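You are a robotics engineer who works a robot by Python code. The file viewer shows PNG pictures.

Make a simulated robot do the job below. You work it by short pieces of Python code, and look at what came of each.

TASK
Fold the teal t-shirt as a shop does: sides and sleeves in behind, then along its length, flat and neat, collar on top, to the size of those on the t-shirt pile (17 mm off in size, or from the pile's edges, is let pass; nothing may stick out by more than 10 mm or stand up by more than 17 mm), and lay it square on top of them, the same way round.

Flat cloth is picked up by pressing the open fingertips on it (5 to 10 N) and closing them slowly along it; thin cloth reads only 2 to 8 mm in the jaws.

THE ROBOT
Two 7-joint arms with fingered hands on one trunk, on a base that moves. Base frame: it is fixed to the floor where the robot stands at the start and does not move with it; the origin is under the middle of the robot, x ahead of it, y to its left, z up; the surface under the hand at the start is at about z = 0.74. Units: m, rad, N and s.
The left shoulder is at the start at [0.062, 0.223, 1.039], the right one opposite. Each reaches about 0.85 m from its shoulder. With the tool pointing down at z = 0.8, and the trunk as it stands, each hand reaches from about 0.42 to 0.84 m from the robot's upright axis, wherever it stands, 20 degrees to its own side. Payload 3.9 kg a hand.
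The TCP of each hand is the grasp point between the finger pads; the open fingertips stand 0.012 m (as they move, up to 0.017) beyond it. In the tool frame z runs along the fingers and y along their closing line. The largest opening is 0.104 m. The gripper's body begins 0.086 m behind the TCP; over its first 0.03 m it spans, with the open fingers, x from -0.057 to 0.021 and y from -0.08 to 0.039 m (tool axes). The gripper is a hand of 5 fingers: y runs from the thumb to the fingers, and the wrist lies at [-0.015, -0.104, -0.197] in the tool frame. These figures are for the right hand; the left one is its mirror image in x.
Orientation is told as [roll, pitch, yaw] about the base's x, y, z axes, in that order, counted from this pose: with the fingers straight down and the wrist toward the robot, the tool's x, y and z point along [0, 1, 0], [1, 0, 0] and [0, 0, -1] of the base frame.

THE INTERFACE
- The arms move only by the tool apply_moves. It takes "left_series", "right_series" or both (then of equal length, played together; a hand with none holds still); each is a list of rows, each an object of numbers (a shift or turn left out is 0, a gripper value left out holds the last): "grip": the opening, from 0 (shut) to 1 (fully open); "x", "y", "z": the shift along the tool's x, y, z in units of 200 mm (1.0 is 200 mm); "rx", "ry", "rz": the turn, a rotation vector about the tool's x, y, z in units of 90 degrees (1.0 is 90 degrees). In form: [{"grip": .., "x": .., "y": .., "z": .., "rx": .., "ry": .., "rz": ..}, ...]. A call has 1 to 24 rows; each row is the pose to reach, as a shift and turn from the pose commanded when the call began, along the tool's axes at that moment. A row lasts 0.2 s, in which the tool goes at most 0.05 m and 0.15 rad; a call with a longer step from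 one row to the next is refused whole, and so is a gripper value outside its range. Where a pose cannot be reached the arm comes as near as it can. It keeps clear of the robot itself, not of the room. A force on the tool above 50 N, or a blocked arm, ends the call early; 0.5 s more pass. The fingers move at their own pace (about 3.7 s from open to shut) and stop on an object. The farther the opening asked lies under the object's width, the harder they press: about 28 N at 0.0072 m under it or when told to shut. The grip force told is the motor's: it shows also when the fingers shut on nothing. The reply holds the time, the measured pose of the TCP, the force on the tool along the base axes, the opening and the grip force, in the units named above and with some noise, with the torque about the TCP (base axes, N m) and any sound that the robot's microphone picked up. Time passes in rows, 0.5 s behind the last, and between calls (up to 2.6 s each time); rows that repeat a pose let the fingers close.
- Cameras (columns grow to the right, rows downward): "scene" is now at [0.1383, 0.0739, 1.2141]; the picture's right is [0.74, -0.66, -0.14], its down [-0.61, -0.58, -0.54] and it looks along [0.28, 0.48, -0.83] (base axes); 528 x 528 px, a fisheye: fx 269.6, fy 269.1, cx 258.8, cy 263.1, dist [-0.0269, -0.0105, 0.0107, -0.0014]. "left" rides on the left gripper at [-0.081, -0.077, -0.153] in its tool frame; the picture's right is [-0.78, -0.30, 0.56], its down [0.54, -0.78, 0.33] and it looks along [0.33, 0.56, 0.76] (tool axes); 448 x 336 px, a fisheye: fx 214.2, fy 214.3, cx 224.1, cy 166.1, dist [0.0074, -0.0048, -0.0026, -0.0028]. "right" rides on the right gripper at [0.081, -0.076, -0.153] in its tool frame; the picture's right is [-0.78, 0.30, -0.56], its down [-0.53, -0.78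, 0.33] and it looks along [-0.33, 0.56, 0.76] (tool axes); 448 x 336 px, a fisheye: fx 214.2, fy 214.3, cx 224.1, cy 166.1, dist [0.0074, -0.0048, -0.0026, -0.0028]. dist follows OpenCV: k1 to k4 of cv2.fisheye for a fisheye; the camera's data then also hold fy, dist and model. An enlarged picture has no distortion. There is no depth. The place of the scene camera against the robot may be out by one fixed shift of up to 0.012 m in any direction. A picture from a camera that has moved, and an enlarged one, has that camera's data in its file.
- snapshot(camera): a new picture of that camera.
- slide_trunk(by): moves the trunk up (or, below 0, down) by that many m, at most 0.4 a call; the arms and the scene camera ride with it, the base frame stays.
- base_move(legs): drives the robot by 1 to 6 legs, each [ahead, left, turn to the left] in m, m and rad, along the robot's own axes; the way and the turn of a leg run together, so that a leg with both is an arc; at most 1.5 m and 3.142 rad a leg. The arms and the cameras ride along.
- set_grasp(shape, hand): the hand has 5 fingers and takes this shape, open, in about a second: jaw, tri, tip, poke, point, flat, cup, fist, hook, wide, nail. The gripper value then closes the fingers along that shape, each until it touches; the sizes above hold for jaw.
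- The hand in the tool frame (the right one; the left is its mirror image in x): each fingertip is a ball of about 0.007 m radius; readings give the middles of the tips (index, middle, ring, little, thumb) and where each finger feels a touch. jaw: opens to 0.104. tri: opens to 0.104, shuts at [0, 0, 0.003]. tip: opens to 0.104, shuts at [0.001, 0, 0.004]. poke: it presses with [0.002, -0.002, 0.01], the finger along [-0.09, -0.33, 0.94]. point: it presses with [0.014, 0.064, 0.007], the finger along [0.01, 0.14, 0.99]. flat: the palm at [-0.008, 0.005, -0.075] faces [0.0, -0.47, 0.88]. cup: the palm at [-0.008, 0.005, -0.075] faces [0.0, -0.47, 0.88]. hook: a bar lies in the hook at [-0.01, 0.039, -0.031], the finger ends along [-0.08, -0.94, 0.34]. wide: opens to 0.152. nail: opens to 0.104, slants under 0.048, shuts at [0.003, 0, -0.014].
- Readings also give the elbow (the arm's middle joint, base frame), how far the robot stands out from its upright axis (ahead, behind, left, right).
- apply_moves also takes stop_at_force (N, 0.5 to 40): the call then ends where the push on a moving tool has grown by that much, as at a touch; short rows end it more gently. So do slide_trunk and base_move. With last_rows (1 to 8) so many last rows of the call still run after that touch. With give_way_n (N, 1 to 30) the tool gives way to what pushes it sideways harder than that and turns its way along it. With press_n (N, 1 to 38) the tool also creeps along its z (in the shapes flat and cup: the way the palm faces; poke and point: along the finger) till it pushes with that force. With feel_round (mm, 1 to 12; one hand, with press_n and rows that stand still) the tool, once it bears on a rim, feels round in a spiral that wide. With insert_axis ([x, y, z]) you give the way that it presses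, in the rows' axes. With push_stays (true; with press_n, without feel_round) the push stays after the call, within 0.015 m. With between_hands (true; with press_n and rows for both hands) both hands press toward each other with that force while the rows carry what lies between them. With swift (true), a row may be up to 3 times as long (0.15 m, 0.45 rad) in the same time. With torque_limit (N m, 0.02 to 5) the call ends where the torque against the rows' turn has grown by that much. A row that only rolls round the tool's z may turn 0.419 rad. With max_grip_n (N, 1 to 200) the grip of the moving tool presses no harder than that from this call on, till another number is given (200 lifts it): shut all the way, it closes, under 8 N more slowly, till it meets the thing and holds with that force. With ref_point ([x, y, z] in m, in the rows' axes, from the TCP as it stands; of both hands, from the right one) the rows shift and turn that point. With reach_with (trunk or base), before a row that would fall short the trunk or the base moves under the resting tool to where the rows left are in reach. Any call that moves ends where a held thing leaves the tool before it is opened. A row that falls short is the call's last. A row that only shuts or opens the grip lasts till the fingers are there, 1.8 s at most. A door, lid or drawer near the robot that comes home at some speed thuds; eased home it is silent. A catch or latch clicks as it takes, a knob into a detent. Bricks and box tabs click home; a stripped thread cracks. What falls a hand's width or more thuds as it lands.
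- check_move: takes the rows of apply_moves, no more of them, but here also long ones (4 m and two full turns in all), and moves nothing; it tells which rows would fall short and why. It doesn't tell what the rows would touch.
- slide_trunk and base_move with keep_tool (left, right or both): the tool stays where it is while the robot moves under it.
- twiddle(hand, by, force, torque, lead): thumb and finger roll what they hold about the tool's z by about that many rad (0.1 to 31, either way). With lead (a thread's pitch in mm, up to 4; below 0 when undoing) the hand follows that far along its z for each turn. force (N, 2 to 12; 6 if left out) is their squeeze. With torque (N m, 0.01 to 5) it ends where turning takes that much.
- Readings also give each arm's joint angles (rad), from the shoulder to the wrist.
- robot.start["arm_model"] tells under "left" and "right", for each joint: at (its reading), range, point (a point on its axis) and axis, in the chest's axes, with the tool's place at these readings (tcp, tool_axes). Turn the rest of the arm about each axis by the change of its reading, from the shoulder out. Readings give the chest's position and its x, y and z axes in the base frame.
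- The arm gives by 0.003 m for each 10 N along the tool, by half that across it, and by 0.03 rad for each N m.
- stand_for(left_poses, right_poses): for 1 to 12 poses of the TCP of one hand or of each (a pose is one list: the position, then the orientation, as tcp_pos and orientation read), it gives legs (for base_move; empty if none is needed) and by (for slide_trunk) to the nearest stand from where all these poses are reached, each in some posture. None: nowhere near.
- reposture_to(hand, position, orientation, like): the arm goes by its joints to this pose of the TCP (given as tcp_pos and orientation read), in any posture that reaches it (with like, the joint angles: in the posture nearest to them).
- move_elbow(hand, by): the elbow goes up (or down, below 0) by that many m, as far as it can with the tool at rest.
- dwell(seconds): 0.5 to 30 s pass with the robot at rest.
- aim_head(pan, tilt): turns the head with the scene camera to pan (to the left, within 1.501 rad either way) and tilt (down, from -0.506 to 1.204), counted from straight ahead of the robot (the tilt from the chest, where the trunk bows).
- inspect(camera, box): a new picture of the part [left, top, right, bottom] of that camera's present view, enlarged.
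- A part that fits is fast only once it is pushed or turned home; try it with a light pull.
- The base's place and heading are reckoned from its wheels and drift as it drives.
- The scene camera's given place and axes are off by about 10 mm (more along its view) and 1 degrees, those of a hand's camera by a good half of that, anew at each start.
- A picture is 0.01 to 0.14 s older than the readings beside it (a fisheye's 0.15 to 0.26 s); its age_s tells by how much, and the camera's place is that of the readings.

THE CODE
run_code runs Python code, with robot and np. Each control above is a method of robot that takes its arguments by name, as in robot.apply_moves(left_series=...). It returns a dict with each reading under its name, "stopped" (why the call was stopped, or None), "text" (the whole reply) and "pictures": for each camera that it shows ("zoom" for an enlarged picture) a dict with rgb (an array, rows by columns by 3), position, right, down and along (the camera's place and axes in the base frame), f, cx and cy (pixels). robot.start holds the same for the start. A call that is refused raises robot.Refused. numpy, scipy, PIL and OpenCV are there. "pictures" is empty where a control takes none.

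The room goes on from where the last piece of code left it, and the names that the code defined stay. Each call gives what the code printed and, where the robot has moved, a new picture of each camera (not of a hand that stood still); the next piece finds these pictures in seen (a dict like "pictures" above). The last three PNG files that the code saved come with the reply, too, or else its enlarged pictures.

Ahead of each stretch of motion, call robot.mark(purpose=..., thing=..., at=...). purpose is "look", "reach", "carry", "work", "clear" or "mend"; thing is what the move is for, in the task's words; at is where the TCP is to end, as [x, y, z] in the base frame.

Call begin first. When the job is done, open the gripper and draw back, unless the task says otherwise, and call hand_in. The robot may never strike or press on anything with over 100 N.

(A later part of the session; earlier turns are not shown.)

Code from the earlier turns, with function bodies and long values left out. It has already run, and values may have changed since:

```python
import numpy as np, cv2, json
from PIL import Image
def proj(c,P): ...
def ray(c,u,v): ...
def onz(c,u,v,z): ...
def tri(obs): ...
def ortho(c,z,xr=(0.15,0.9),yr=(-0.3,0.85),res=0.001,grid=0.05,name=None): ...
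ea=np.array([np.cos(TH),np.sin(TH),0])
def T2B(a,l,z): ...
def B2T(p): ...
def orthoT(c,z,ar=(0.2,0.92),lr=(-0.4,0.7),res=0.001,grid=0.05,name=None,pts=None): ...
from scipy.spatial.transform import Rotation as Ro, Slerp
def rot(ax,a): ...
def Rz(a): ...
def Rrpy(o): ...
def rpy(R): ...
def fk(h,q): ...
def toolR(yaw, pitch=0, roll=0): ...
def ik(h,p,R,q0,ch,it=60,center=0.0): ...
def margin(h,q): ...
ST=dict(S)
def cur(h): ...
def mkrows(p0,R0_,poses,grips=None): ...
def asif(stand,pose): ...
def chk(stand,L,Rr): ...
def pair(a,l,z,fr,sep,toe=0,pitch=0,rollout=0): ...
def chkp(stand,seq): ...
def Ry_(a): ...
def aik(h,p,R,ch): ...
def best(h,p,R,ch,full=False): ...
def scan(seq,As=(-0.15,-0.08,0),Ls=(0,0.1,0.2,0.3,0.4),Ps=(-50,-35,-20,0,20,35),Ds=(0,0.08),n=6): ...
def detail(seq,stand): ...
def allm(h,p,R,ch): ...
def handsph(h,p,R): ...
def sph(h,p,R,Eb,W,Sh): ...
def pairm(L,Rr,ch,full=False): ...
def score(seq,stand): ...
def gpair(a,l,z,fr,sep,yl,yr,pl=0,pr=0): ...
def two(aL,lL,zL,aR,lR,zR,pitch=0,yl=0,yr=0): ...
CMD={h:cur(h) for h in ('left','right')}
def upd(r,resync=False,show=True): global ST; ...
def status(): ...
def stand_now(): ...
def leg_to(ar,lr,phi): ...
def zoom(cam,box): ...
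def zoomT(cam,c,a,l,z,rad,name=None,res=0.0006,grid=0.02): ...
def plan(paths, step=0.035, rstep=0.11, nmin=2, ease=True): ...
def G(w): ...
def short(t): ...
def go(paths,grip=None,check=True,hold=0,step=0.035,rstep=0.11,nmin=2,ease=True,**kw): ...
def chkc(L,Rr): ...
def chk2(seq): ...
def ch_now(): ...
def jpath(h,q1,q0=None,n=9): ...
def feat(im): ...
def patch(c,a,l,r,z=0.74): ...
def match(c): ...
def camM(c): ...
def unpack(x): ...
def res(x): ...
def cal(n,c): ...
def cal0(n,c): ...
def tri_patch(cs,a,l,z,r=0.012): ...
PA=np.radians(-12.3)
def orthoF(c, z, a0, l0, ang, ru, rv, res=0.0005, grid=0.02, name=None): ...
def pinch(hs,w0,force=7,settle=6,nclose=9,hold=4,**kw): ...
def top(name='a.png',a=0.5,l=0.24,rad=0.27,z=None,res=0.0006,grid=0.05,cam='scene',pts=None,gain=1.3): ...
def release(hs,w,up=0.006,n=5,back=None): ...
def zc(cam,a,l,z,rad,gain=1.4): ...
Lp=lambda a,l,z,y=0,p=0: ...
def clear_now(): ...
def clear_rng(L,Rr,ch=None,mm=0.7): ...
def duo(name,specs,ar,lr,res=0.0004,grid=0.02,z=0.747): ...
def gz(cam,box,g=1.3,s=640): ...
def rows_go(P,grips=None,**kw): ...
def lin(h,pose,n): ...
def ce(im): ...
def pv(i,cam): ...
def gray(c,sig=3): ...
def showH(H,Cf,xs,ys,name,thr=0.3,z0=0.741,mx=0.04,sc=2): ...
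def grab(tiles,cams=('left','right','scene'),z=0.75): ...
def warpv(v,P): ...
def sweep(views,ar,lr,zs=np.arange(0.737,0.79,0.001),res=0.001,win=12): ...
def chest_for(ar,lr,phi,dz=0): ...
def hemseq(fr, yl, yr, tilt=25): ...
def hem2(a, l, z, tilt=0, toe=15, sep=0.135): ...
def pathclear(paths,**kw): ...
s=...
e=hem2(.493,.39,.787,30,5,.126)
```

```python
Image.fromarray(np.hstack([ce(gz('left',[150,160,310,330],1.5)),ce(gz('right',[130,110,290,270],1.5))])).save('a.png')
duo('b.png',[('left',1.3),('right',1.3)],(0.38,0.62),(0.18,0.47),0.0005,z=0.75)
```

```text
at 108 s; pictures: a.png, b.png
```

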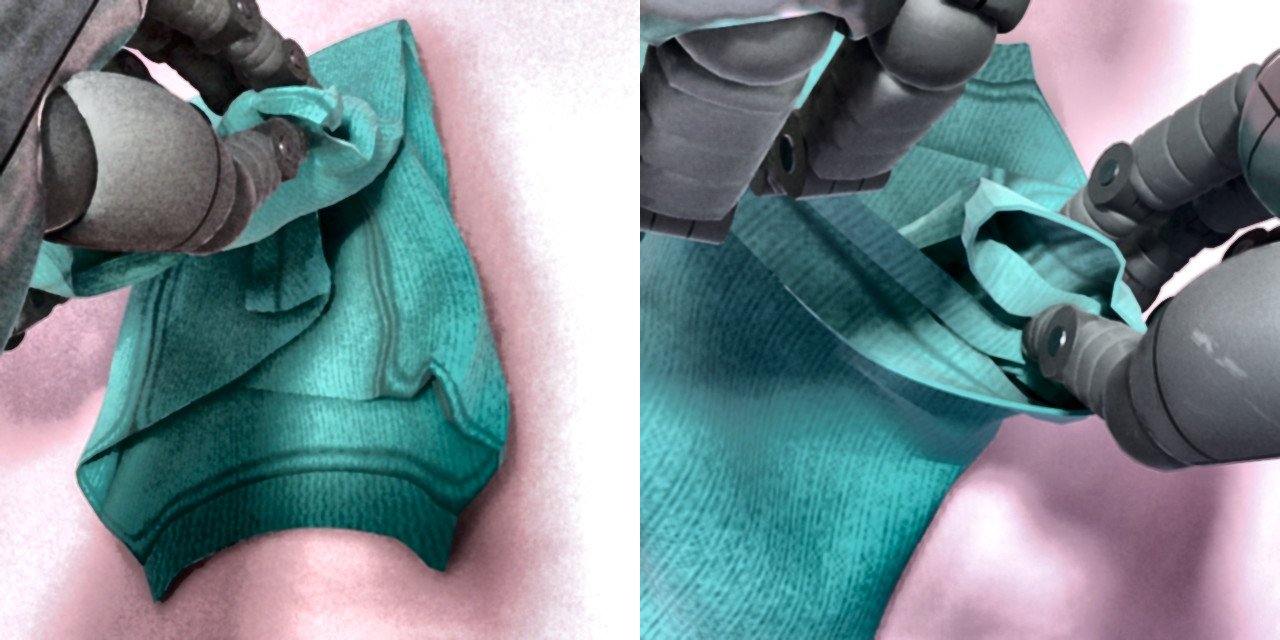

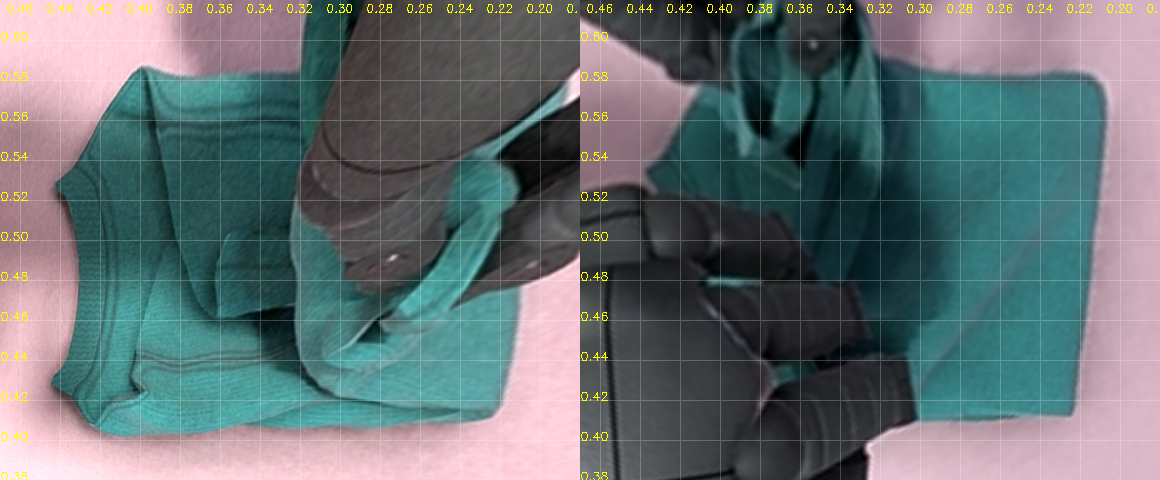

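```python
e=hem2(.4915,.379,.785,30,5,.126)
r=go({'left':[e[0]],'right':[e[1]]},step=0.009,nmin=5)
robot.mark(purpose='clear',thing='teal t-shirt, hem',at=T2B(0.43,0.40,0.785).tolist())
e=hem2(.4915,.400,.784,12,5,.126); n=8; g=[G(0.03)*min(1,(i+1)/6) for i in range(n)]
print(chk2([e]))
r=rows_go({'left':lin('left',e[0],n),'right':lin('right',e[1],n)},{'left':g,'right':g})
Image.fromarray(np.hstack([ce(gz('left',[150,130,310,290],1.5)),ce(gz('right',[130,110,290,270],1.5))])).save('a.png')
t7=top('b.png',a=0.5,l=0.33,rad=0.16,res=0.0004,grid=0.02,z=0.76)
```

```text
rows 7
t 109.2 stopped None
  left [0.4286 0.3778 0.7851] [ -2.6 -29.9 -84.3] F [1.4, 1.0, -0.7] w 0.0012 g 28.5 q [ 0.8   0.72 -0.96  1.47  2.14 -1.19 -1.46] el [0.14 0.64 0.94]
  right [0.5541 0.3792 0.7849] [-2.8 29.9 84.1] F [-0.2, 0.0, -0.4] w 0.0008 g 27.9 q [ 1.45 -0.14 -1.62  0.75  1.45 -1.28 -0.32] el [0.42 0.12 1.06]
every row is in reach
t 111.3 stopped None
  left [0.4286 0.3995 0.7839] [ -1.2 -12.  -84.7] F [0.7, 0.7, -0.5] w 0.0296 g 0.1 q [ 0.96  0.77 -1.1   1.61  1.88 -1.16 -1.2 ] el [0.15 0.66 0.98]
  right [0.5541 0.3996 0.7842] [-1.2 11.9 84.8] F [-0.1, 0.0, -0.8] w 0.0292 g 0.0 q [ 1.4   0.05 -1.55  1.02  1.44 -1.01 -0.28] el [0.44 0.06 1.04]
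at 111 s; pictures: scene, right, left, a.png, b.png
```

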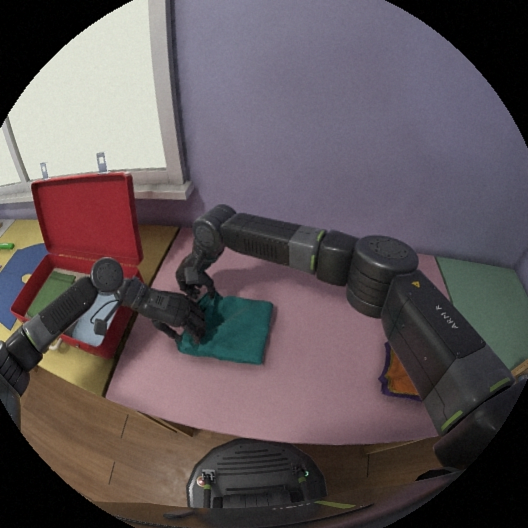

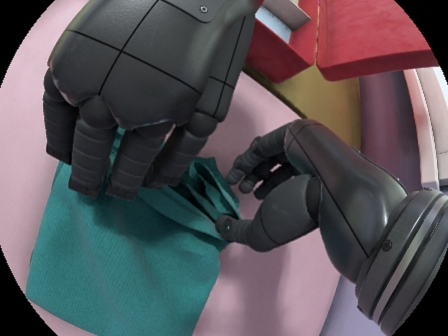

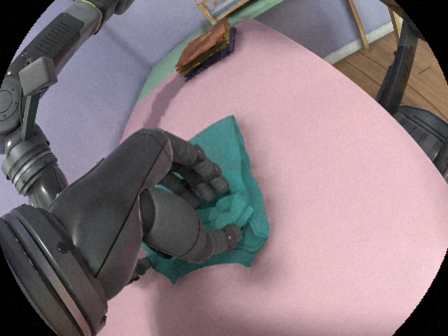

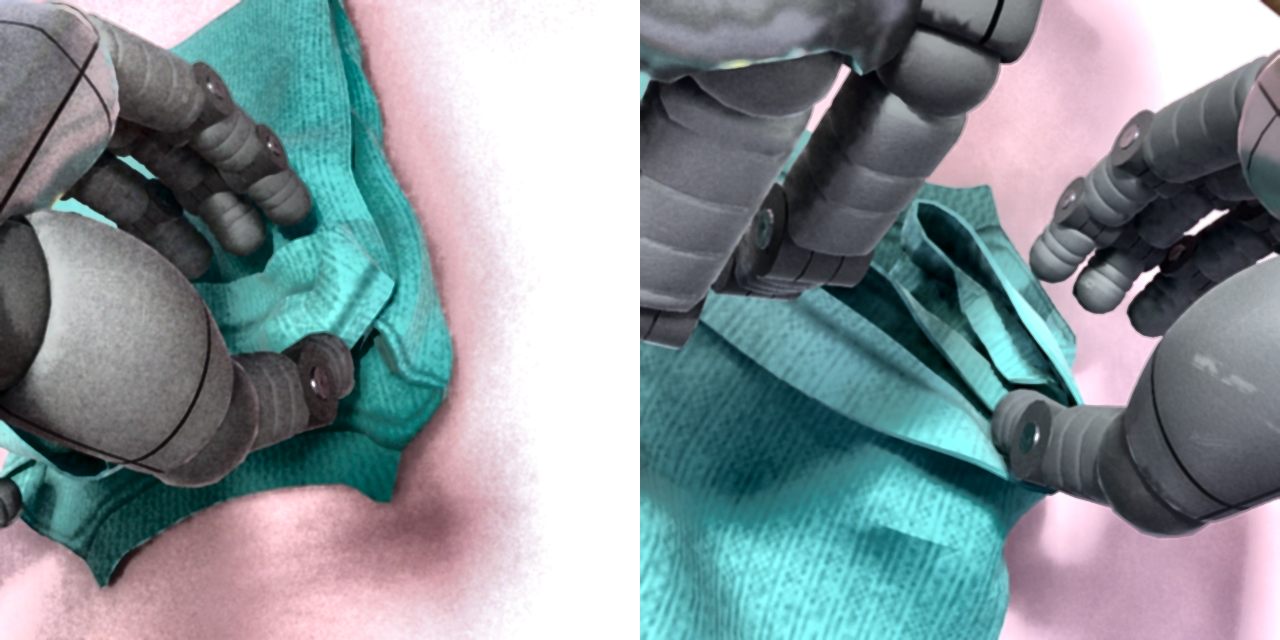

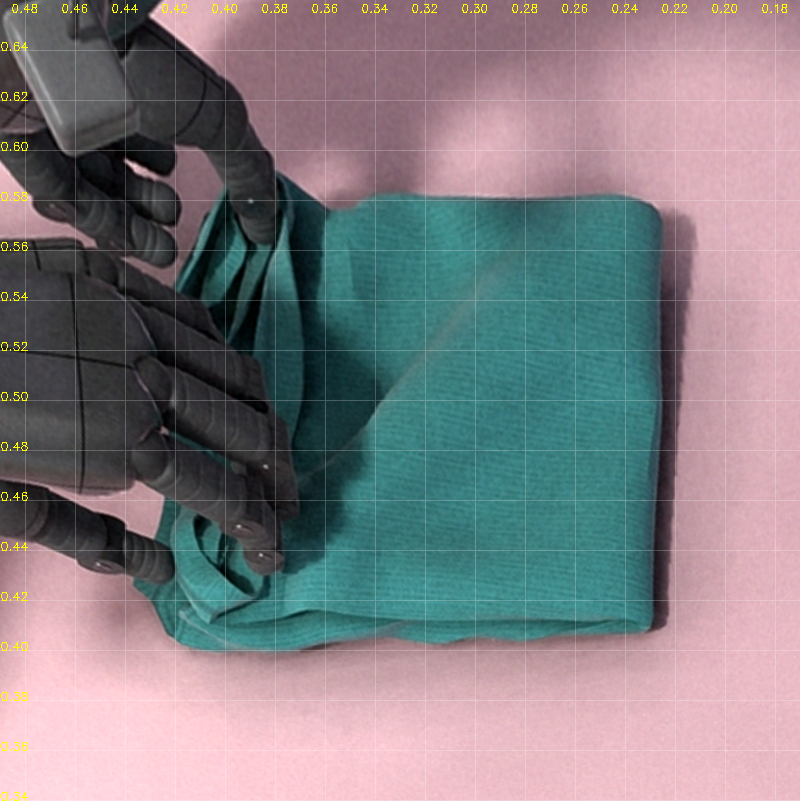

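```python
robot.mark(purpose='work',thing='teal t-shirt: stroke the hem flat',at=T2B(0.43,0.445,0.778).tolist())
s=[hem2(.4905,.42,.780,2,5,.126),hem2(.490,.447,.777,-5,5,.126)]
r=go({'left':[x[0] for x in s],'right':[x[1] for x in s]},step=0.008,rstep=0.05)
Image.fromarray(np.hstack([ce(gz('left',[130,100,310,280],1.5)),ce(gz('right',[110,130,290,310],1.5))])).save('a.png')
t7=top('b.png',a=0.5,l=0.33,rad=0.16,res=0.0004,grid=0.02,z=0.76)
```

```text
rows 9
t 113.6 stopped None
  left [0.4268 0.4463 0.7771] [  0.3   4.6 -84.8] F [0.1, 0.1, -0.4] w 0.0296 g 0.0 q [ 1.06  0.8  -1.19  1.67  1.65 -1.23 -1.04] el [0.16 0.67 1.  ]
  right [0.5526 0.4466 0.7767] [ 0.6 -4.8 85. ] F [0.3, -0.7, -0.6] w 0.0292 g 0.1 q [ 1.27  0.07 -1.44  1.01  1.47 -0.77 -0.4 ] el [0.43 0.05 1.01]
at 114 s; pictures: scene, right, left, a.png, b.png
```

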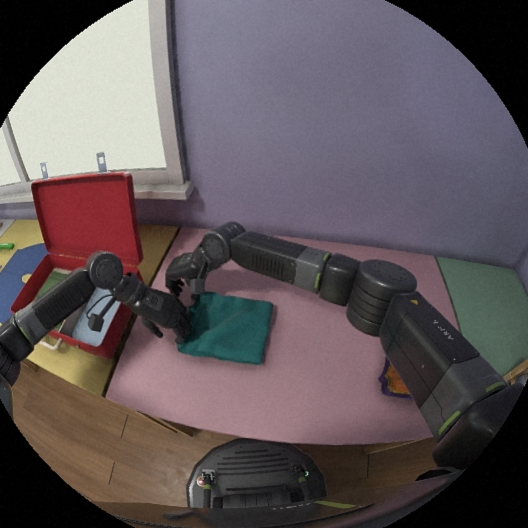

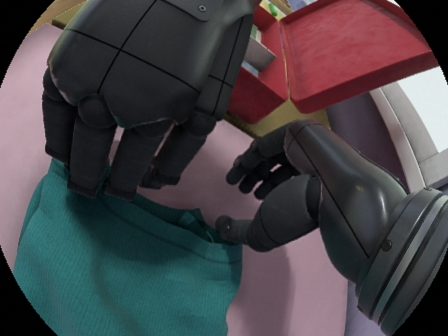

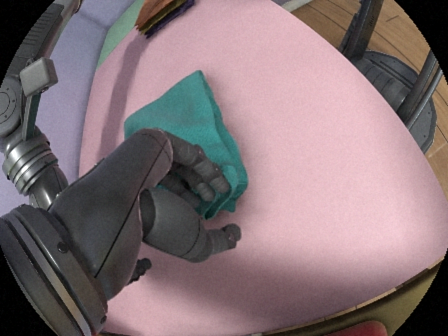

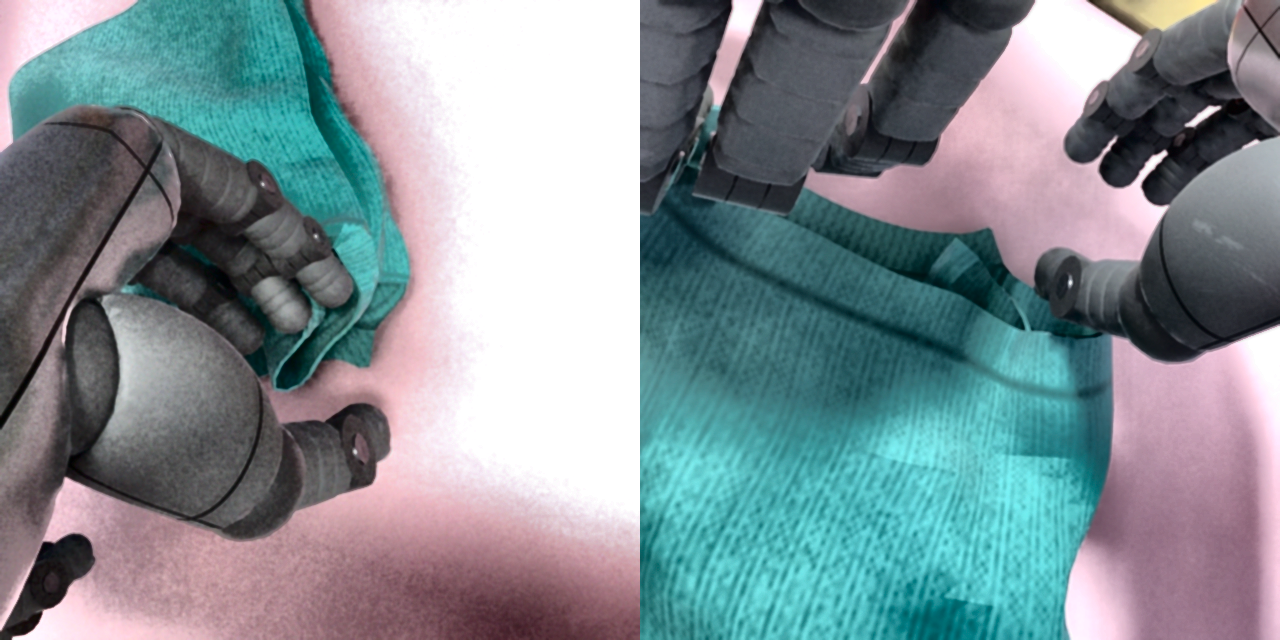

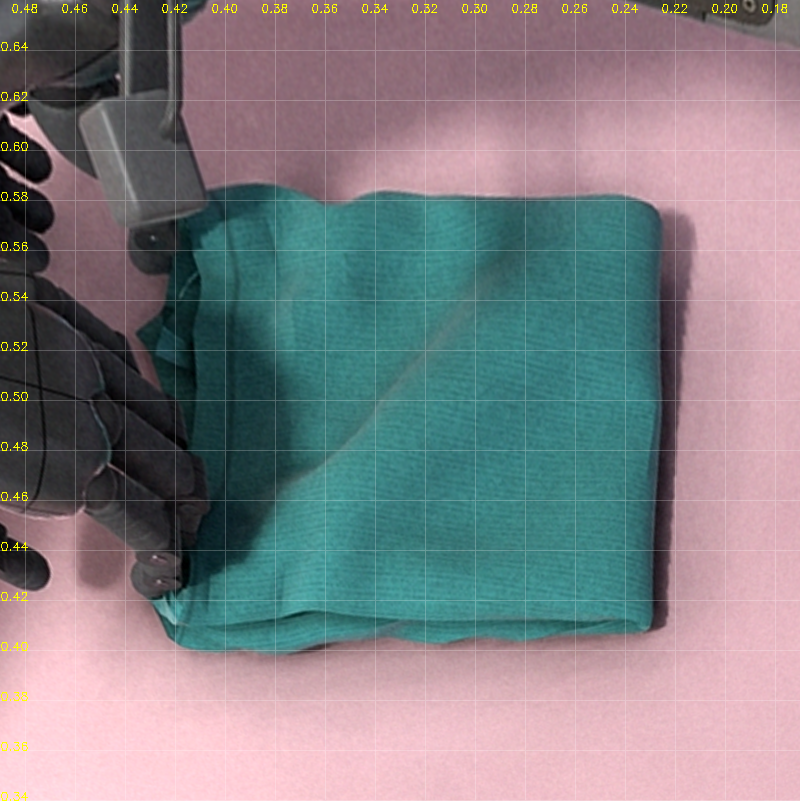

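```python
def spinseq(y0,dy,p0=(0.492,0.33),p1=(0.47,0.18),z=0.765,n=7):
    return [Lp(p0[0]+(p1[0]-p0[0])*t,p0[1]+(p1[1]-p0[1])*t,z,y0+dy*t) for t in np.linspace(0,1,n)]
for h,y0s,dy in (('right',(-40,-25,-10,5,20),168),('left',(-200,-180,-165,-150),168),('left',(45,30,15,0),-192),('right',(200,185,170),-192)):
    for y0 in y0s: print(h,y0,dy,[round(float(best(h,*p,ch_now())),2) for p in spinseq(y0,dy)])
# last grasp and lay
def opp(a,l,z,ang,far,tilt=0,sep=0.128,toe=5):
    # packet frame turned by ang; far = which hand takes the far corner; tilt>0: fingers point toward the fold end (-l)
    M=Rz(np.radians(ang)); T=M@rot(ea,-np.radians(tilt)); c=T2B(a,l,z); s=1 if far=='right' else -1
    return (c-s*M@ea*sep/2,T@toolR(-90+toe)),(c+s*M@ea*sep/2,T@toolR(90-toe))
for far in('right','left'):
    s=[opp(.445,.07,.76,-12,far),opp(.44,.1,1.0,-12,far),opp(.40,-.27,1.04,-12,far),opp(.446,-.095,.83,-12,far,25)]
    print(far,scan(s,As=(-0.08,-0.04,0,0.04),Ls=(-0.1,-0.05,0,0.05,0.1,0.15),Ps=(-40,-30,-20,-10,0,10),Ds=(0.08,),n=6))
```

```text
right -40 168 [0.29, 0.47, 0.61, 0.53, 0.58, 0.71, 0.87]
right -25 168 [0.37, 0.58, 0.59, 0.57, 0.67, 0.82, 0.82]
right -10 168 [0.45, 0.67, 0.6, 0.64, 0.78, 0.93, 0.73]
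right 5 168 [0.54, 0.66, 0.64, 0.74, 0.89, 0.8, 0.64]
right 20 168 [0.65, 0.67, 0.72, 0.85, 0.9, 0.69, 0.54]
left -200 168 [0.14, 0.3, 0.46, 0.61, 0.71, 0.73, 0.64]
left -180 168 [0.29, 0.43, 0.6, 0.72, 0.77, 0.72, 0.56]
left -165 168 [0.36, 0.54, 0.69, 0.79, 0.79, 0.69, 0.49]
left -150 168 [0.46, 0.65, 0.77, 0.83, 0.72, 0.63, 0.39]
left 45 -192 [0.51, 0.65, 0.65, 0.78, 0.73, 0.52, 0.24]
left 30 -192 [0.58, 0.63, 0.7, 0.83, 0.66, 0.42, 0.12]
left 15 -192 [0.65, 0.65, 0.77, 0.79, 0.58, 0.31, 0.01]
left 0 -192 [0.63, 0.69, 0.88, 0.72, 0.48, 0.2, -0.08]
right 200 -192 [0.06, 0.49, 0.79, 0.85, 0.58, 0.41, 0.36]
right 185 -192 [0.2, 0.6, 0.87, 0.74, 0.51, 0.39, 0.4]
right 170 -192 [0.37, 0.7, 0.93, 0.64, 0.47, 0.41, 0.41]
right [(0.4, (0.04, -0.1, 0, 0.08)), (0.39, (0.04, -0.05, 0, 0.08)), (0.39, (0, -0.05, 0, 0.08)), (0.38, (0, 0, -10, 0.08)), (0.37, (0.04, -0.1, 10, 0.08)), (0.37, (-0.04, -0.05, 0, 0.08))]
left [(0.44, (0.04, 0.1, -30, 0.08)), (0.4, (0.04, 0.15, -40, 0.08)), (0.39, (0.04, 0.05, -20, 0.08)), (0.39, (0, 0.1, -30, 0.08)), (0.35, (0, 0.05, -20, 0.08)), (0.33, (0, -0.05, -10, 0.08))]
at 114 s; pictures: none, as the robot has not moved
```

```python
ptile=[(0.492,0.385,0.1),(0.492,0.28,0.1)]
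VA=grab(ptile,z=0.765)
robot.mark(purpose='reach',thing='folded teal t-shirt',at=T2B(0.492,0.33,0.83).tolist())
paths={'left':[Lp(.427,.468,.80,-84,-4),Lp(.43,.52,.88,-80),Lp(.43,.55,.93,-75)],'right':[Lp(.553,.455,.80,83,4),Lp(.535,.37,.85,55),Lp(.492,.325,.84,10)]}
for x in pathclear(paths): print(x)
r=go(paths,grip={'left':G(0.03),'right':1.0},step=0.03,rstep=0.13); print(clear_now())
VB=grab(ptile,z=0.765)
H,Cf,xs,ys=sweep(VA+VB,(0.38,0.61),(0.2,0.47),zs=np.arange(0.737,0.80,0.001)); showH(H,Cf,xs,ys,'a.png',thr=0.15,mx=0.06,sc=3)
t7=top('b.png',a=0.5,l=0.33,rad=0.16,res=0.0004,grid=0.02,z=0.76)
```

```text
m 0.85 0.45 clear 0.030..0.030
m 0.84 0.57 clear 0.055..0.055
m 0.76 0.72 clear 0.089..0.089
m 0.73 0.73 clear 0.089..0.089
m 0.72 0.64 clear 0.081..0.081
m 0.72 0.59 clear 0.073..0.073
rows 13
t 116.7 stopped None
  left [0.4292 0.5494 0.9304] [ -0.2  -0.1 -75.2] F [0.0, 0.4, -0.4] w 0.0296 g 0.2 q [ 1.26  1.   -1.01  1.6   1.92 -1.47 -1.03] el [0.12 0.71 1.06]
  right [0.491  0.3248 0.8405] [ 0.  -0.1 10.1] F [0.0, -0.3, -0.1] w 0.0976 g 0.1 q [ 1.37  0.25 -1.55  1.83  0.65 -1.65  1.64] el [ 0.45 -0.01  1.04]
0.0725408842564357
at 119 s; pictures: scene, right, left, a.png, b.png
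```

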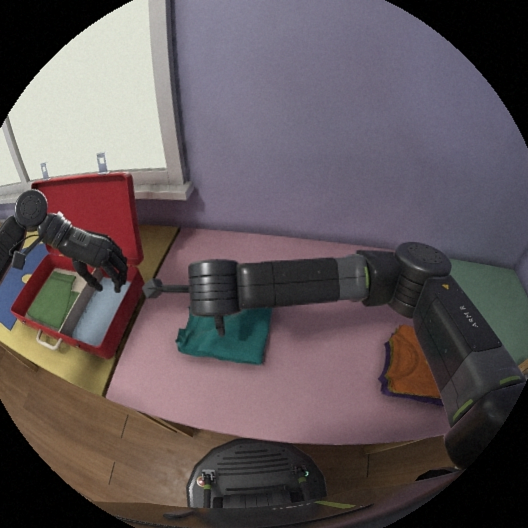

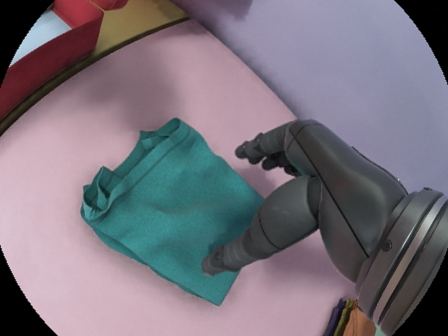

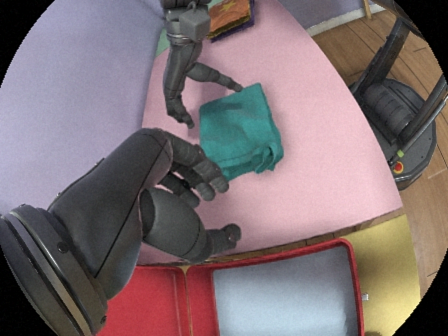

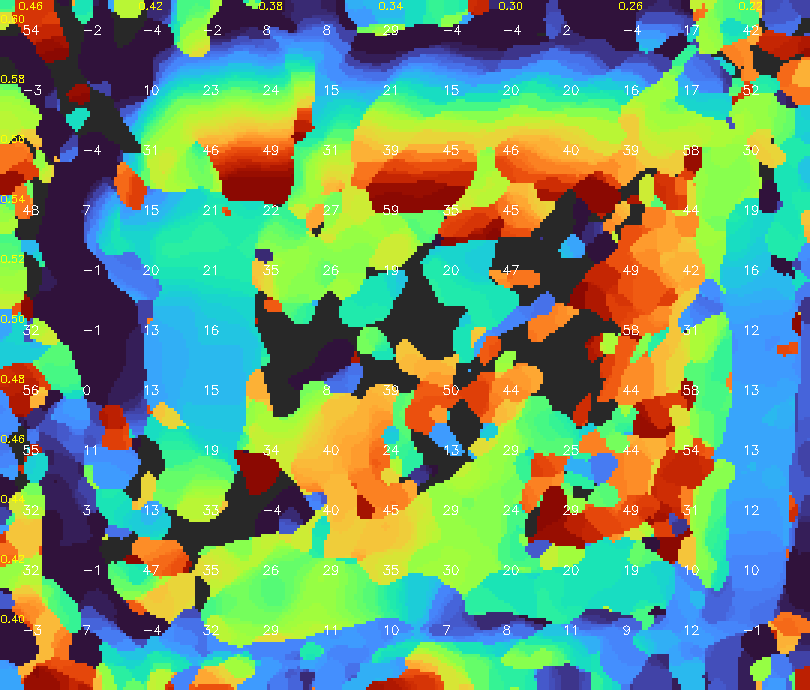

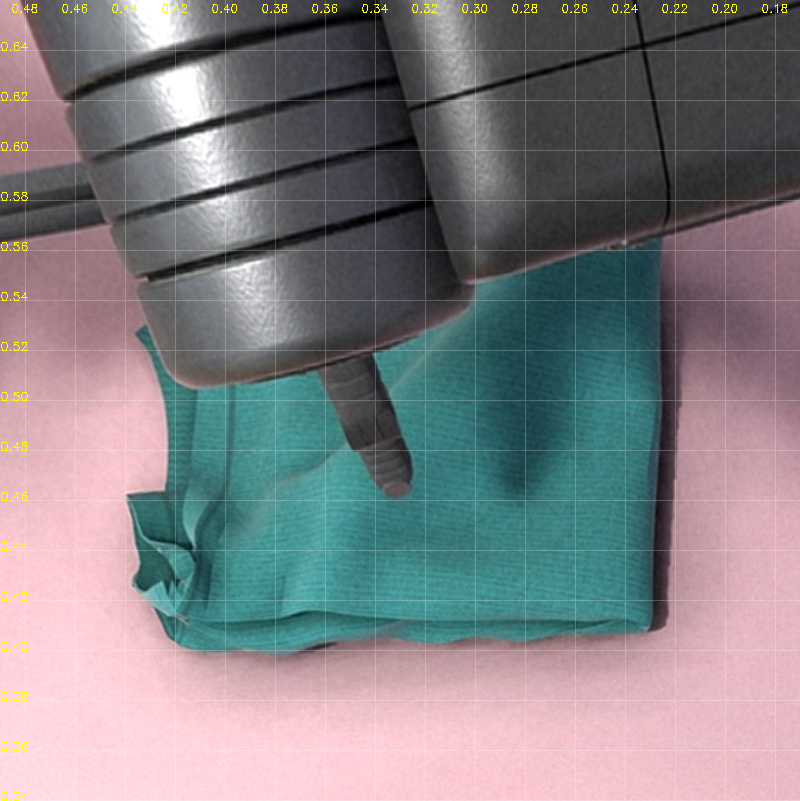

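```python
Image.fromarray(np.hstack([ce(gz('right',[70,105,200,235],1.4)),ce(gz('left',[190,75,300,185],1.3))])).save('a.png')
Image.fromarray(np.hstack([ce(gz('right',[72,155,147,230],1.4)),ce(gz('scene',[170,295,258,383],1.4))])).save('b.png')
duo('c.png',[('left',1.3),('right',1.3)],(0.38,0.62),(0.2,0.47),0.00045,z=0.76)
```

```text
at 123 s; pictures: a.png, b.png, c.png
```

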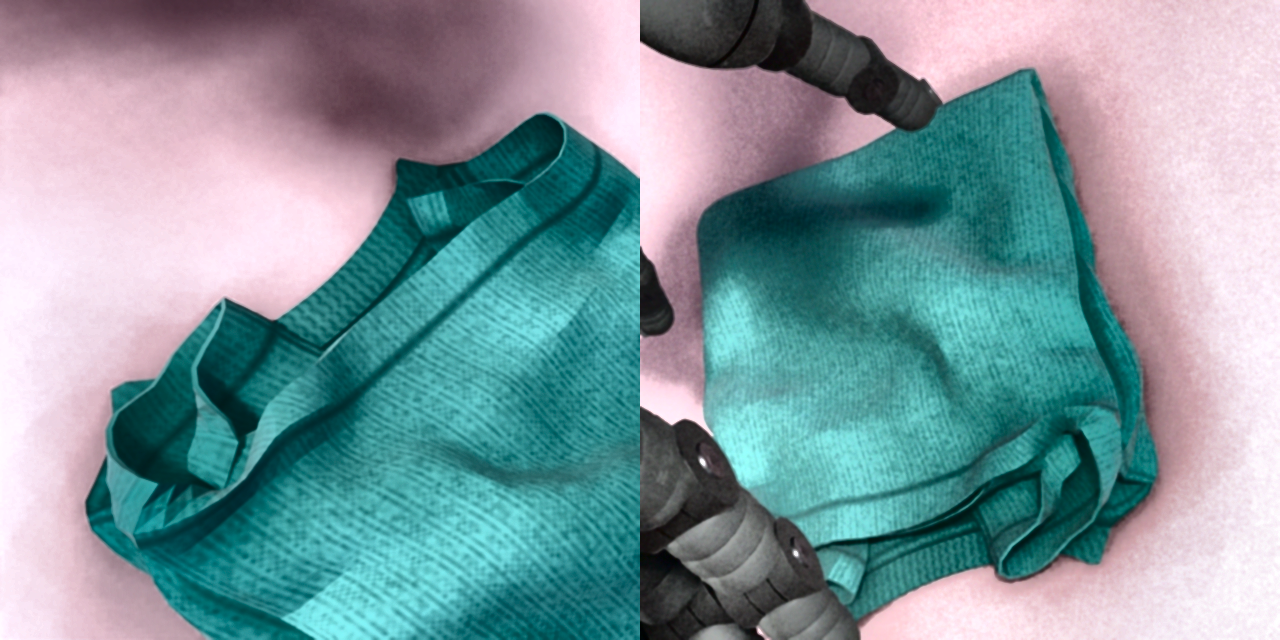

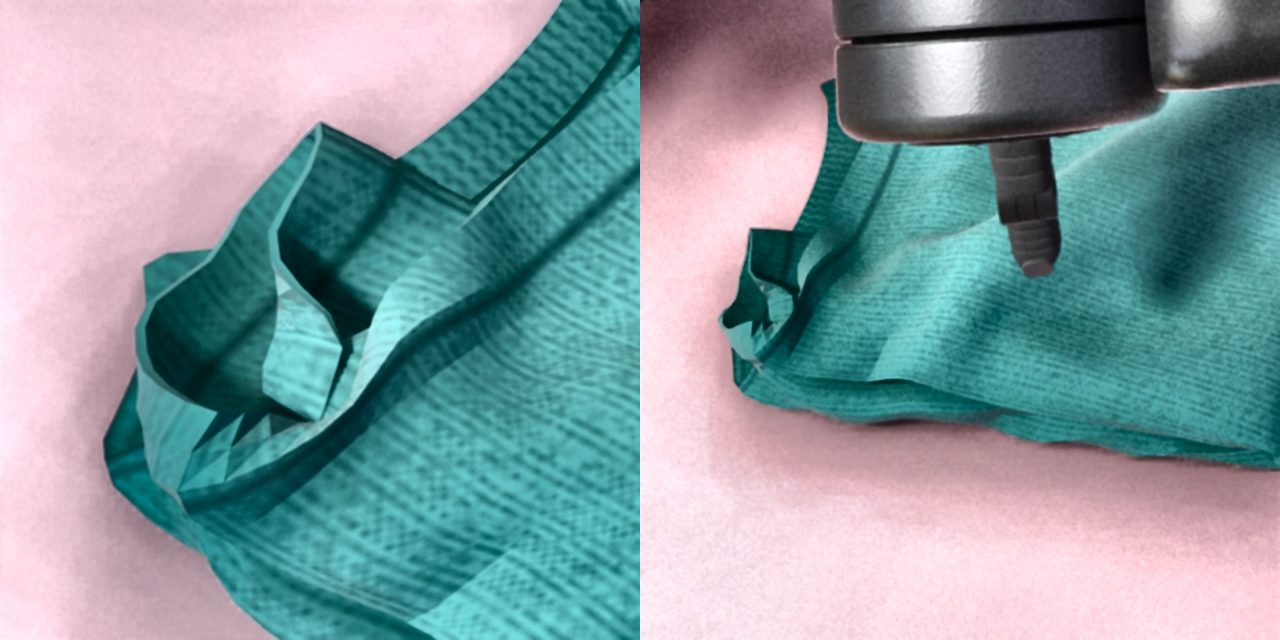

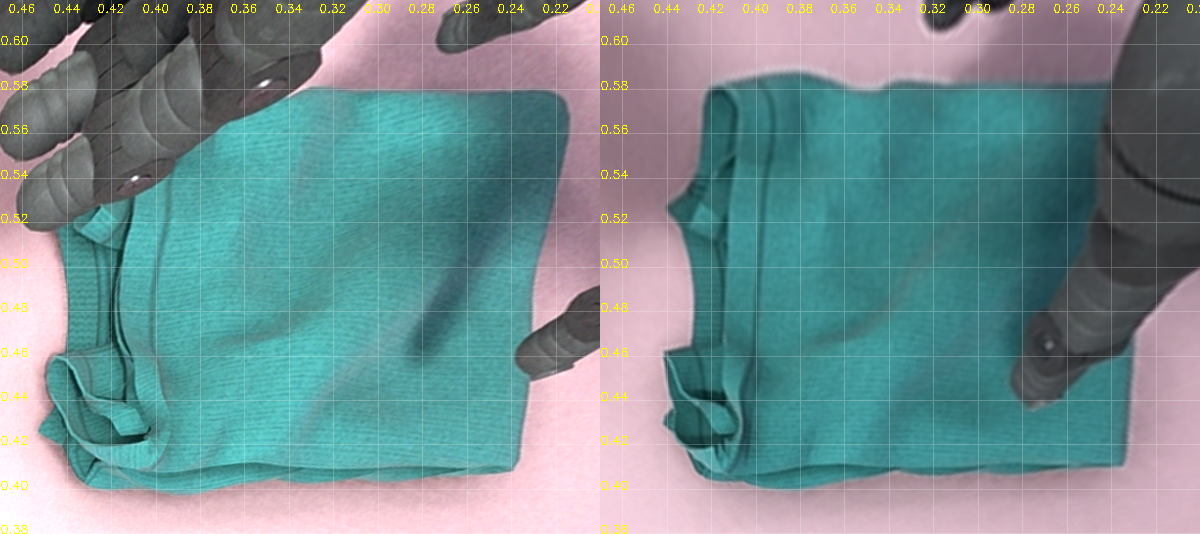

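```python
r=go({'right':[Lp(.492,.334,.766,10)]},step=0.02)
robot.mark(purpose='work',thing='folded teal t-shirt: turn it end for end on the table',at=T2B(0.465,0.16,0.76).tolist())
def spin(a,l,yaw,n,settle=0,force=4.5):
    z=B2T(CMD['right'][0])[2]; p0,R0_=CMD['right']; sl=Slerp([0,1],Ro.from_matrix(np.array([R0_,toolR(yaw)]))); p1=T2B(a,l,z)
    v=np.ones(n); v[0]=v[-1]=0.4; v[1]=v[-2]=0.8; u=np.minimum(np.cumsum(v)/v.sum(),1)
    ps=[(p0,R0_)]*settle+[(p0+(p1-p0)*t,sl(t).as_matrix()) for t in u]
    t=robot.check_move(right_series=mkrows(p0,R0_,ps))['text']
    if 'every row' not in t: print(short(t)); return
    r=robot.apply_moves(right_series=mkrows(p0,R0_,ps),press_n=force)
    CMD['right']=ps[-1]; upd(r); CMD['right']=(np.r_[ps[-1][0][:2],cur('right')[0][2]],ps[-1][1]); print(ST.get('right_mean force'),ST.get('right_touch')); return r
r=spin(.487,.30,45,9,settle=9)
duo('c.png',[('left',1.3),('right',1.3)],(0.33,0.64),(0.15,0.46),0.0005,z=0.76)
```

```text
rows 6
t 126.3 stopped None
  left [0.4292 0.5493 0.9303] [ -0.2  -0.1 -75.2] F [0.1, 0.5, -0.4] w 0.0296 g 0.0 q [ 1.26  1.   -1.01  1.6   1.92 -1.47 -1.03] el [0.12 0.71 1.06]
  right [0.4911 0.3339 0.7668] [-0.1  0.  10.2] F [0.0, -0.2, -0.2] w 0.0976 g 0.0 q [ 1.26  0.21 -1.65  1.71  0.52 -1.52  1.67] el [0.44 0.   1.  ]
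t 130.5 stopped None
  left [0.4291 0.5494 0.9302] [ -0.2  -0.1 -75.2] F [0.0, 0.4, -0.4] w 0.0296 g 0.0 q [ 1.26  1.   -1.01  1.6   1.92 -1.47 -1.03] el [0.12 0.71 1.06]
  right [0.4871 0.3006 0.7599] [-0.1 -0.7 44.8] F [0.3, 0.6, 3.8] w 0.0936 g 0.1 q [ 1.31  0.47 -1.72  1.86  0.57 -1.03  1.16] el [ 0.45 -0.08  1.02]
[-0.23, 0.11, 6.26] [[0.004, 0.0119, 0.0109], None, None, None, None]
at 131 s; pictures: scene, right, c.png
```

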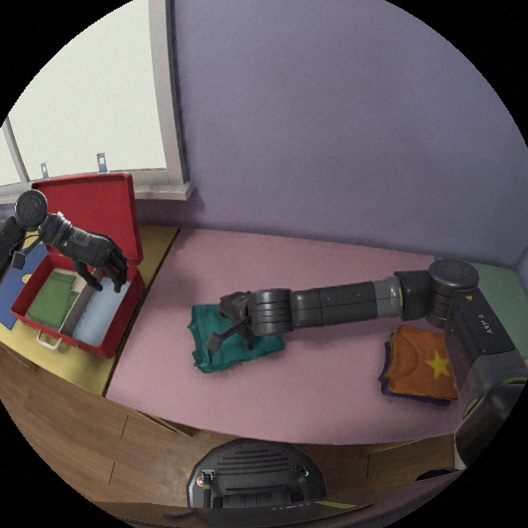

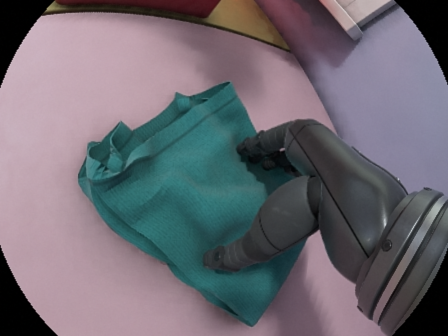

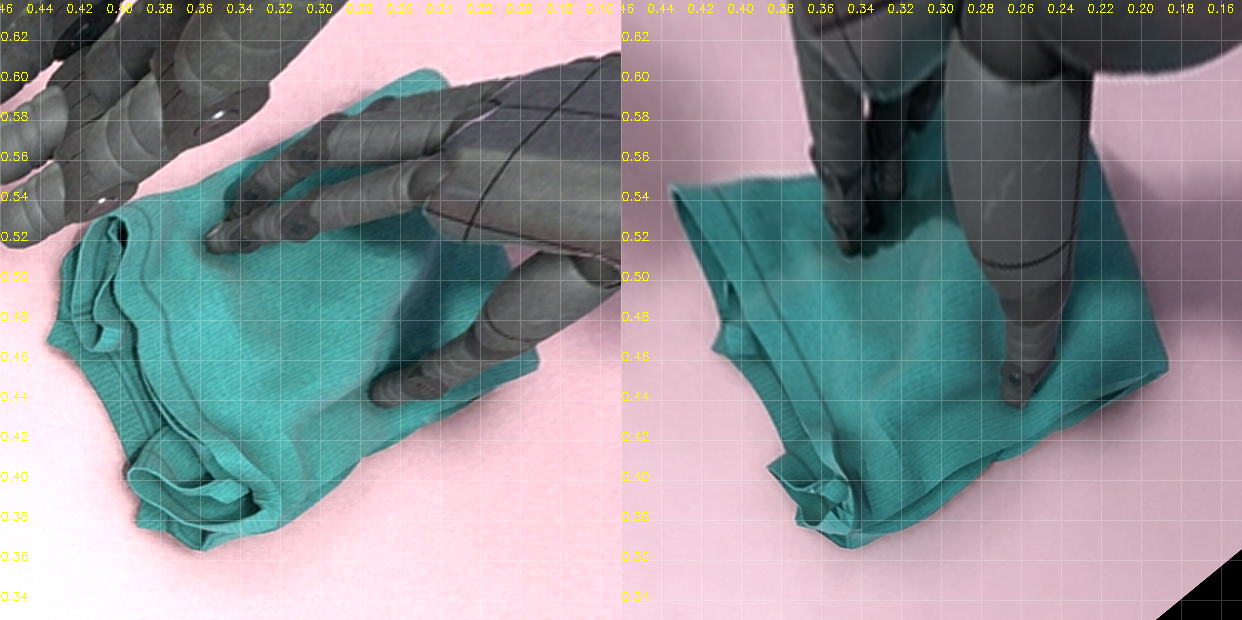

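```python
r=spin(.468,.175,165,20,settle=0)
t8=top('a.png',a=0.47,l=0.17,rad=0.17,res=0.0004,grid=0.02,z=0.76)
```

```text
t 137.5 stopped None
  left [0.4291 0.5493 0.9303] [ -0.2  -0.1 -75.2] F [0.1, 0.3, -0.5] w 0.0296 g 0.2 q [ 1.26  1.   -1.01  1.6   1.92 -1.47 -1.03] el [0.12 0.71 1.06]
  right [0.4675 0.176  0.7603] [  -0.3   -0.4 -195.3] F [-0.7, 1.5, 4.6] w 0.0912 g 0.0 q [ 1.39  0.54 -1.71  1.43  2.04 -1.39 -1.84] el [ 0.45 -0.1   1.05]
[-0.23, 0.11, 6.26] [[0.004, 0.0119, 0.0109], None, None, None, None]
at 138 s; pictures: scene, right, a.png
```

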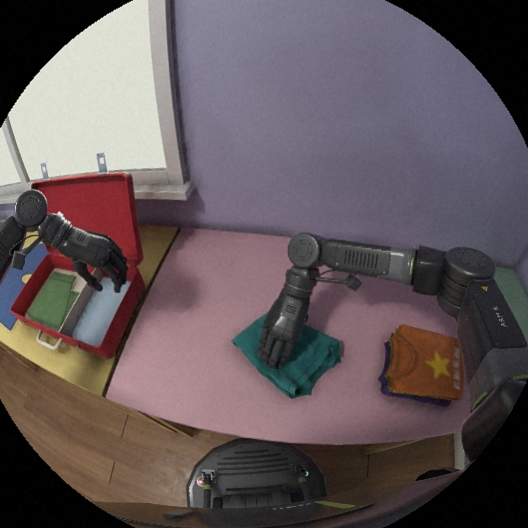

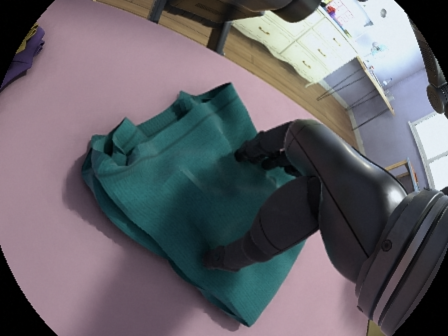

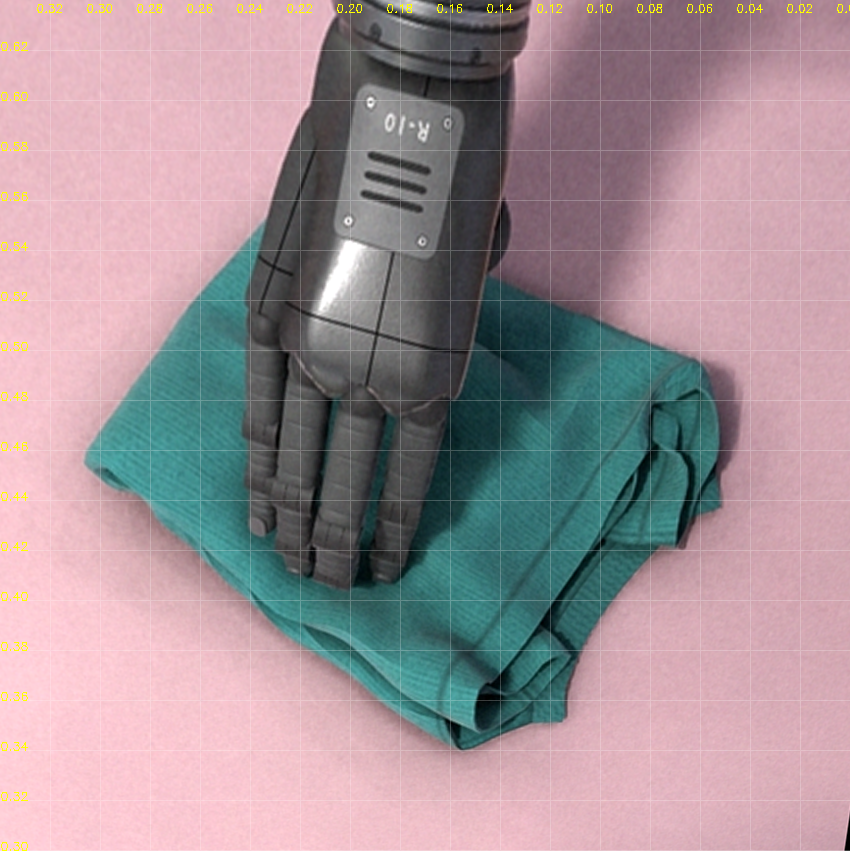

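```python
r=spin(.478,.163,186,7,settle=0)
robot.mark(purpose='clear',thing='folded teal t-shirt',at=T2B(0.50,0.03,0.88).tolist())
r=go({'right':[Lp(.478,.163,.815,186),Lp(.49,.11,.87,140),Lp(.50,.04,.88,85)]},grip=G(0.06),step=0.03,rstep=0.135)
t8=top('a.png',a=0.47,l=0.15,rad=0.17,res=0.0004,grid=0.02,z=0.76)
```

```text
t 141.7 stopped None
  left [0.4291 0.5494 0.9302] [ -0.2  -0.1 -75.2] F [0.1, 0.3, -0.5] w 0.0296 g 0.0 q [ 1.26  1.   -1.01  1.6   1.92 -1.47 -1.03] el [0.12 0.71 1.06]
  right [0.4767 0.1636 0.7603] [ 1.00e-01 -6.00e-01 -1.74e+02] F [-1.6, 1.0, 4.4] w 0.0912 g 0.0 q [ 1.41  0.45 -1.73  1.33  1.98 -1.6  -2.13] el [ 0.46 -0.07  1.05]
[-0.23, 0.11, 6.26] [[0.004, 0.0119, 0.0109], None, None, None, None]
rows 17
t 146.4 stopped None
  left [0.4294 0.5482 0.9305] [ -0.2  -0.1 -75.2] F [0.3, 0.2, -0.5] w 0.0296 g 0.1 q [ 1.26  1.   -1.01  1.6   1.92 -1.47 -1.03] el [0.13 0.71 1.06]
  right [0.4994 0.0398 0.8778] [ 0.   0.  84.9] F [-0.6, -0.1, -0.5] w 0.06 g 0.0 q [ 1.57  1.31 -1.65  2.01  1.87 -0.89 -0.66] el [ 0.32 -0.3   1.12]
at 146 s; pictures: scene, right, a.png
```

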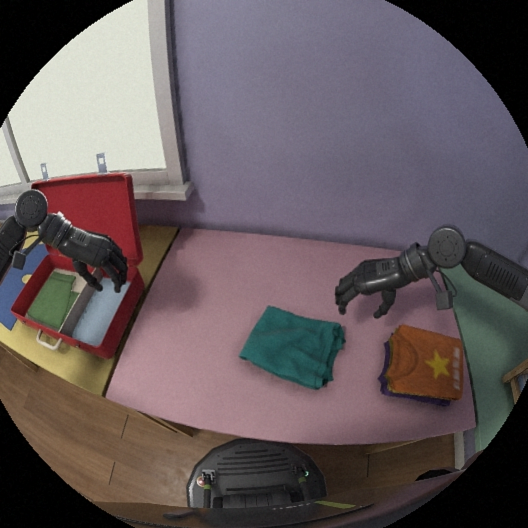

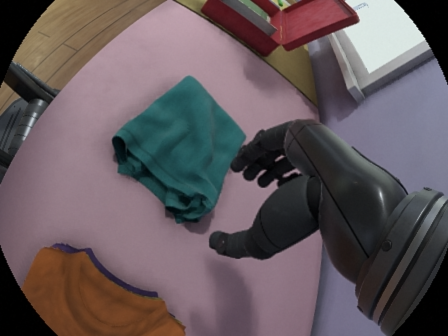

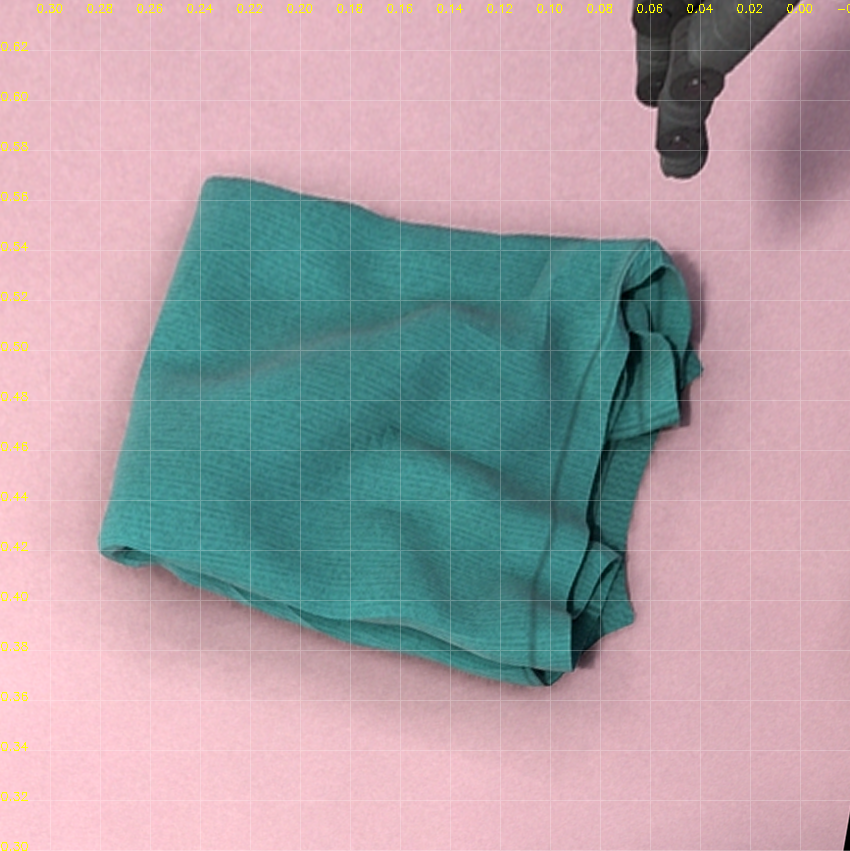

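```python
PC=np.array([0.426,-0.168]); pu=np.array([np.cos(PA),np.sin(PA)]); pv_=np.array([-np.sin(PA),np.cos(PA)])
def PP(u,v): return PC+u*pu+v*pv_
def lastseq(far,toe=5):
    return [opp(.449,.085,.757,-13,far,-9,toe=toe),opp(.449,.085,.752,-13,far,-22,toe=toe),opp(.45,.10,1.02,-13,far,0,toe=toe),opp(*PP(0,-0.105),1.02,-12.3,far,0,toe=toe),opp(*PP(0,-0.03),.92,-12.3,far,20,toe=toe),opp(*PP(0,0.055),.84,-12.3,far,35,toe=toe),opp(*PP(0,0.125),.84,-12.3,far,0,toe=toe)]
for far in('left','right'):
    s=lastseq(far); rs=scan(s,As=(-0.03,0,0.03,0.05),Ls=(-0.08,-0.04,0,0.04,0.08,0.12,0.16),Ps=(-45,-35,-25,-15,-5,5),Ds=(0.08,),n=5); print(far,rs)
    for m,st in rs[:3]:
        print(st,[round(pairm(*x,chest_for(*st)),2) for x in s])
duo('c.png',[('right',1.3),('scene',1.3)],(0.34,0.6),(0.02,0.3),0.00045,z=0.755)
Image.fromarray(ce(gz('right',[105,115,225,235],1.5,800))).save('a.png')
```

```text
left [(0.42, (0.05, 0.08, -25, 0.08)), (0.41, (0.05, 0.12, -35, 0.08)), (0.41, (0.03, 0.08, -25, 0.08)), (0.4, (0.03, 0, -15, 0.08)), (0.38, (0.05, 0.16, -35, 0.08))]
(0.05, 0.08, -25, 0.08) [np.float64(0.61), np.float64(0.69), np.float64(0.47), np.float64(0.42), np.float64(0.53), np.float64(0.66), np.float64(0.61)]
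(0.05, 0.12, -35, 0.08) [np.float64(0.53), np.float64(0.61), np.float64(0.41), np.float64(0.54), np.float64(0.74), np.float64(0.58), np.float64(0.72)]
(0.03, 0.08, -25, 0.08) [np.float64(0.58), np.float64(0.67), np.float64(0.45), np.float64(0.41), np.float64(0.61), np.float64(0.64), np.float64(0.69)]
right [(0.41, (0.03, -0.04, -5, 0.08)), (0.4, (0, -0.04, -5, 0.08)), (0.39, (0.05, -0.08, 5, 0.08)), (0.39, (0.03, -0.08, 5, 0.08)), (0.38, (0, -0.08, 5, 0.08))]
(0.03, -0.04, -5, 0.08) [np.float64(0.47), np.float64(0.44), np.float64(0.41), np.float64(0.45), np.float64(0.53), np.float64(0.61), np.float64(0.47)]
(0, -0.04, -5, 0.08) [np.float64(0.49), np.float64(0.54), np.float64(0.4), np.float64(0.46), np.float64(0.63), np.float64(0.61), np.float64(0.58)]
(0.05, -0.08, 5, 0.08) [np.float64(0.54), np.float64(0.49), np.float64(0.5), np.float64(0.39), np.float64(0.53), np.float64(0.65), np.float64(0.51)]
at 146 s; pictures: c.png, a.png
```

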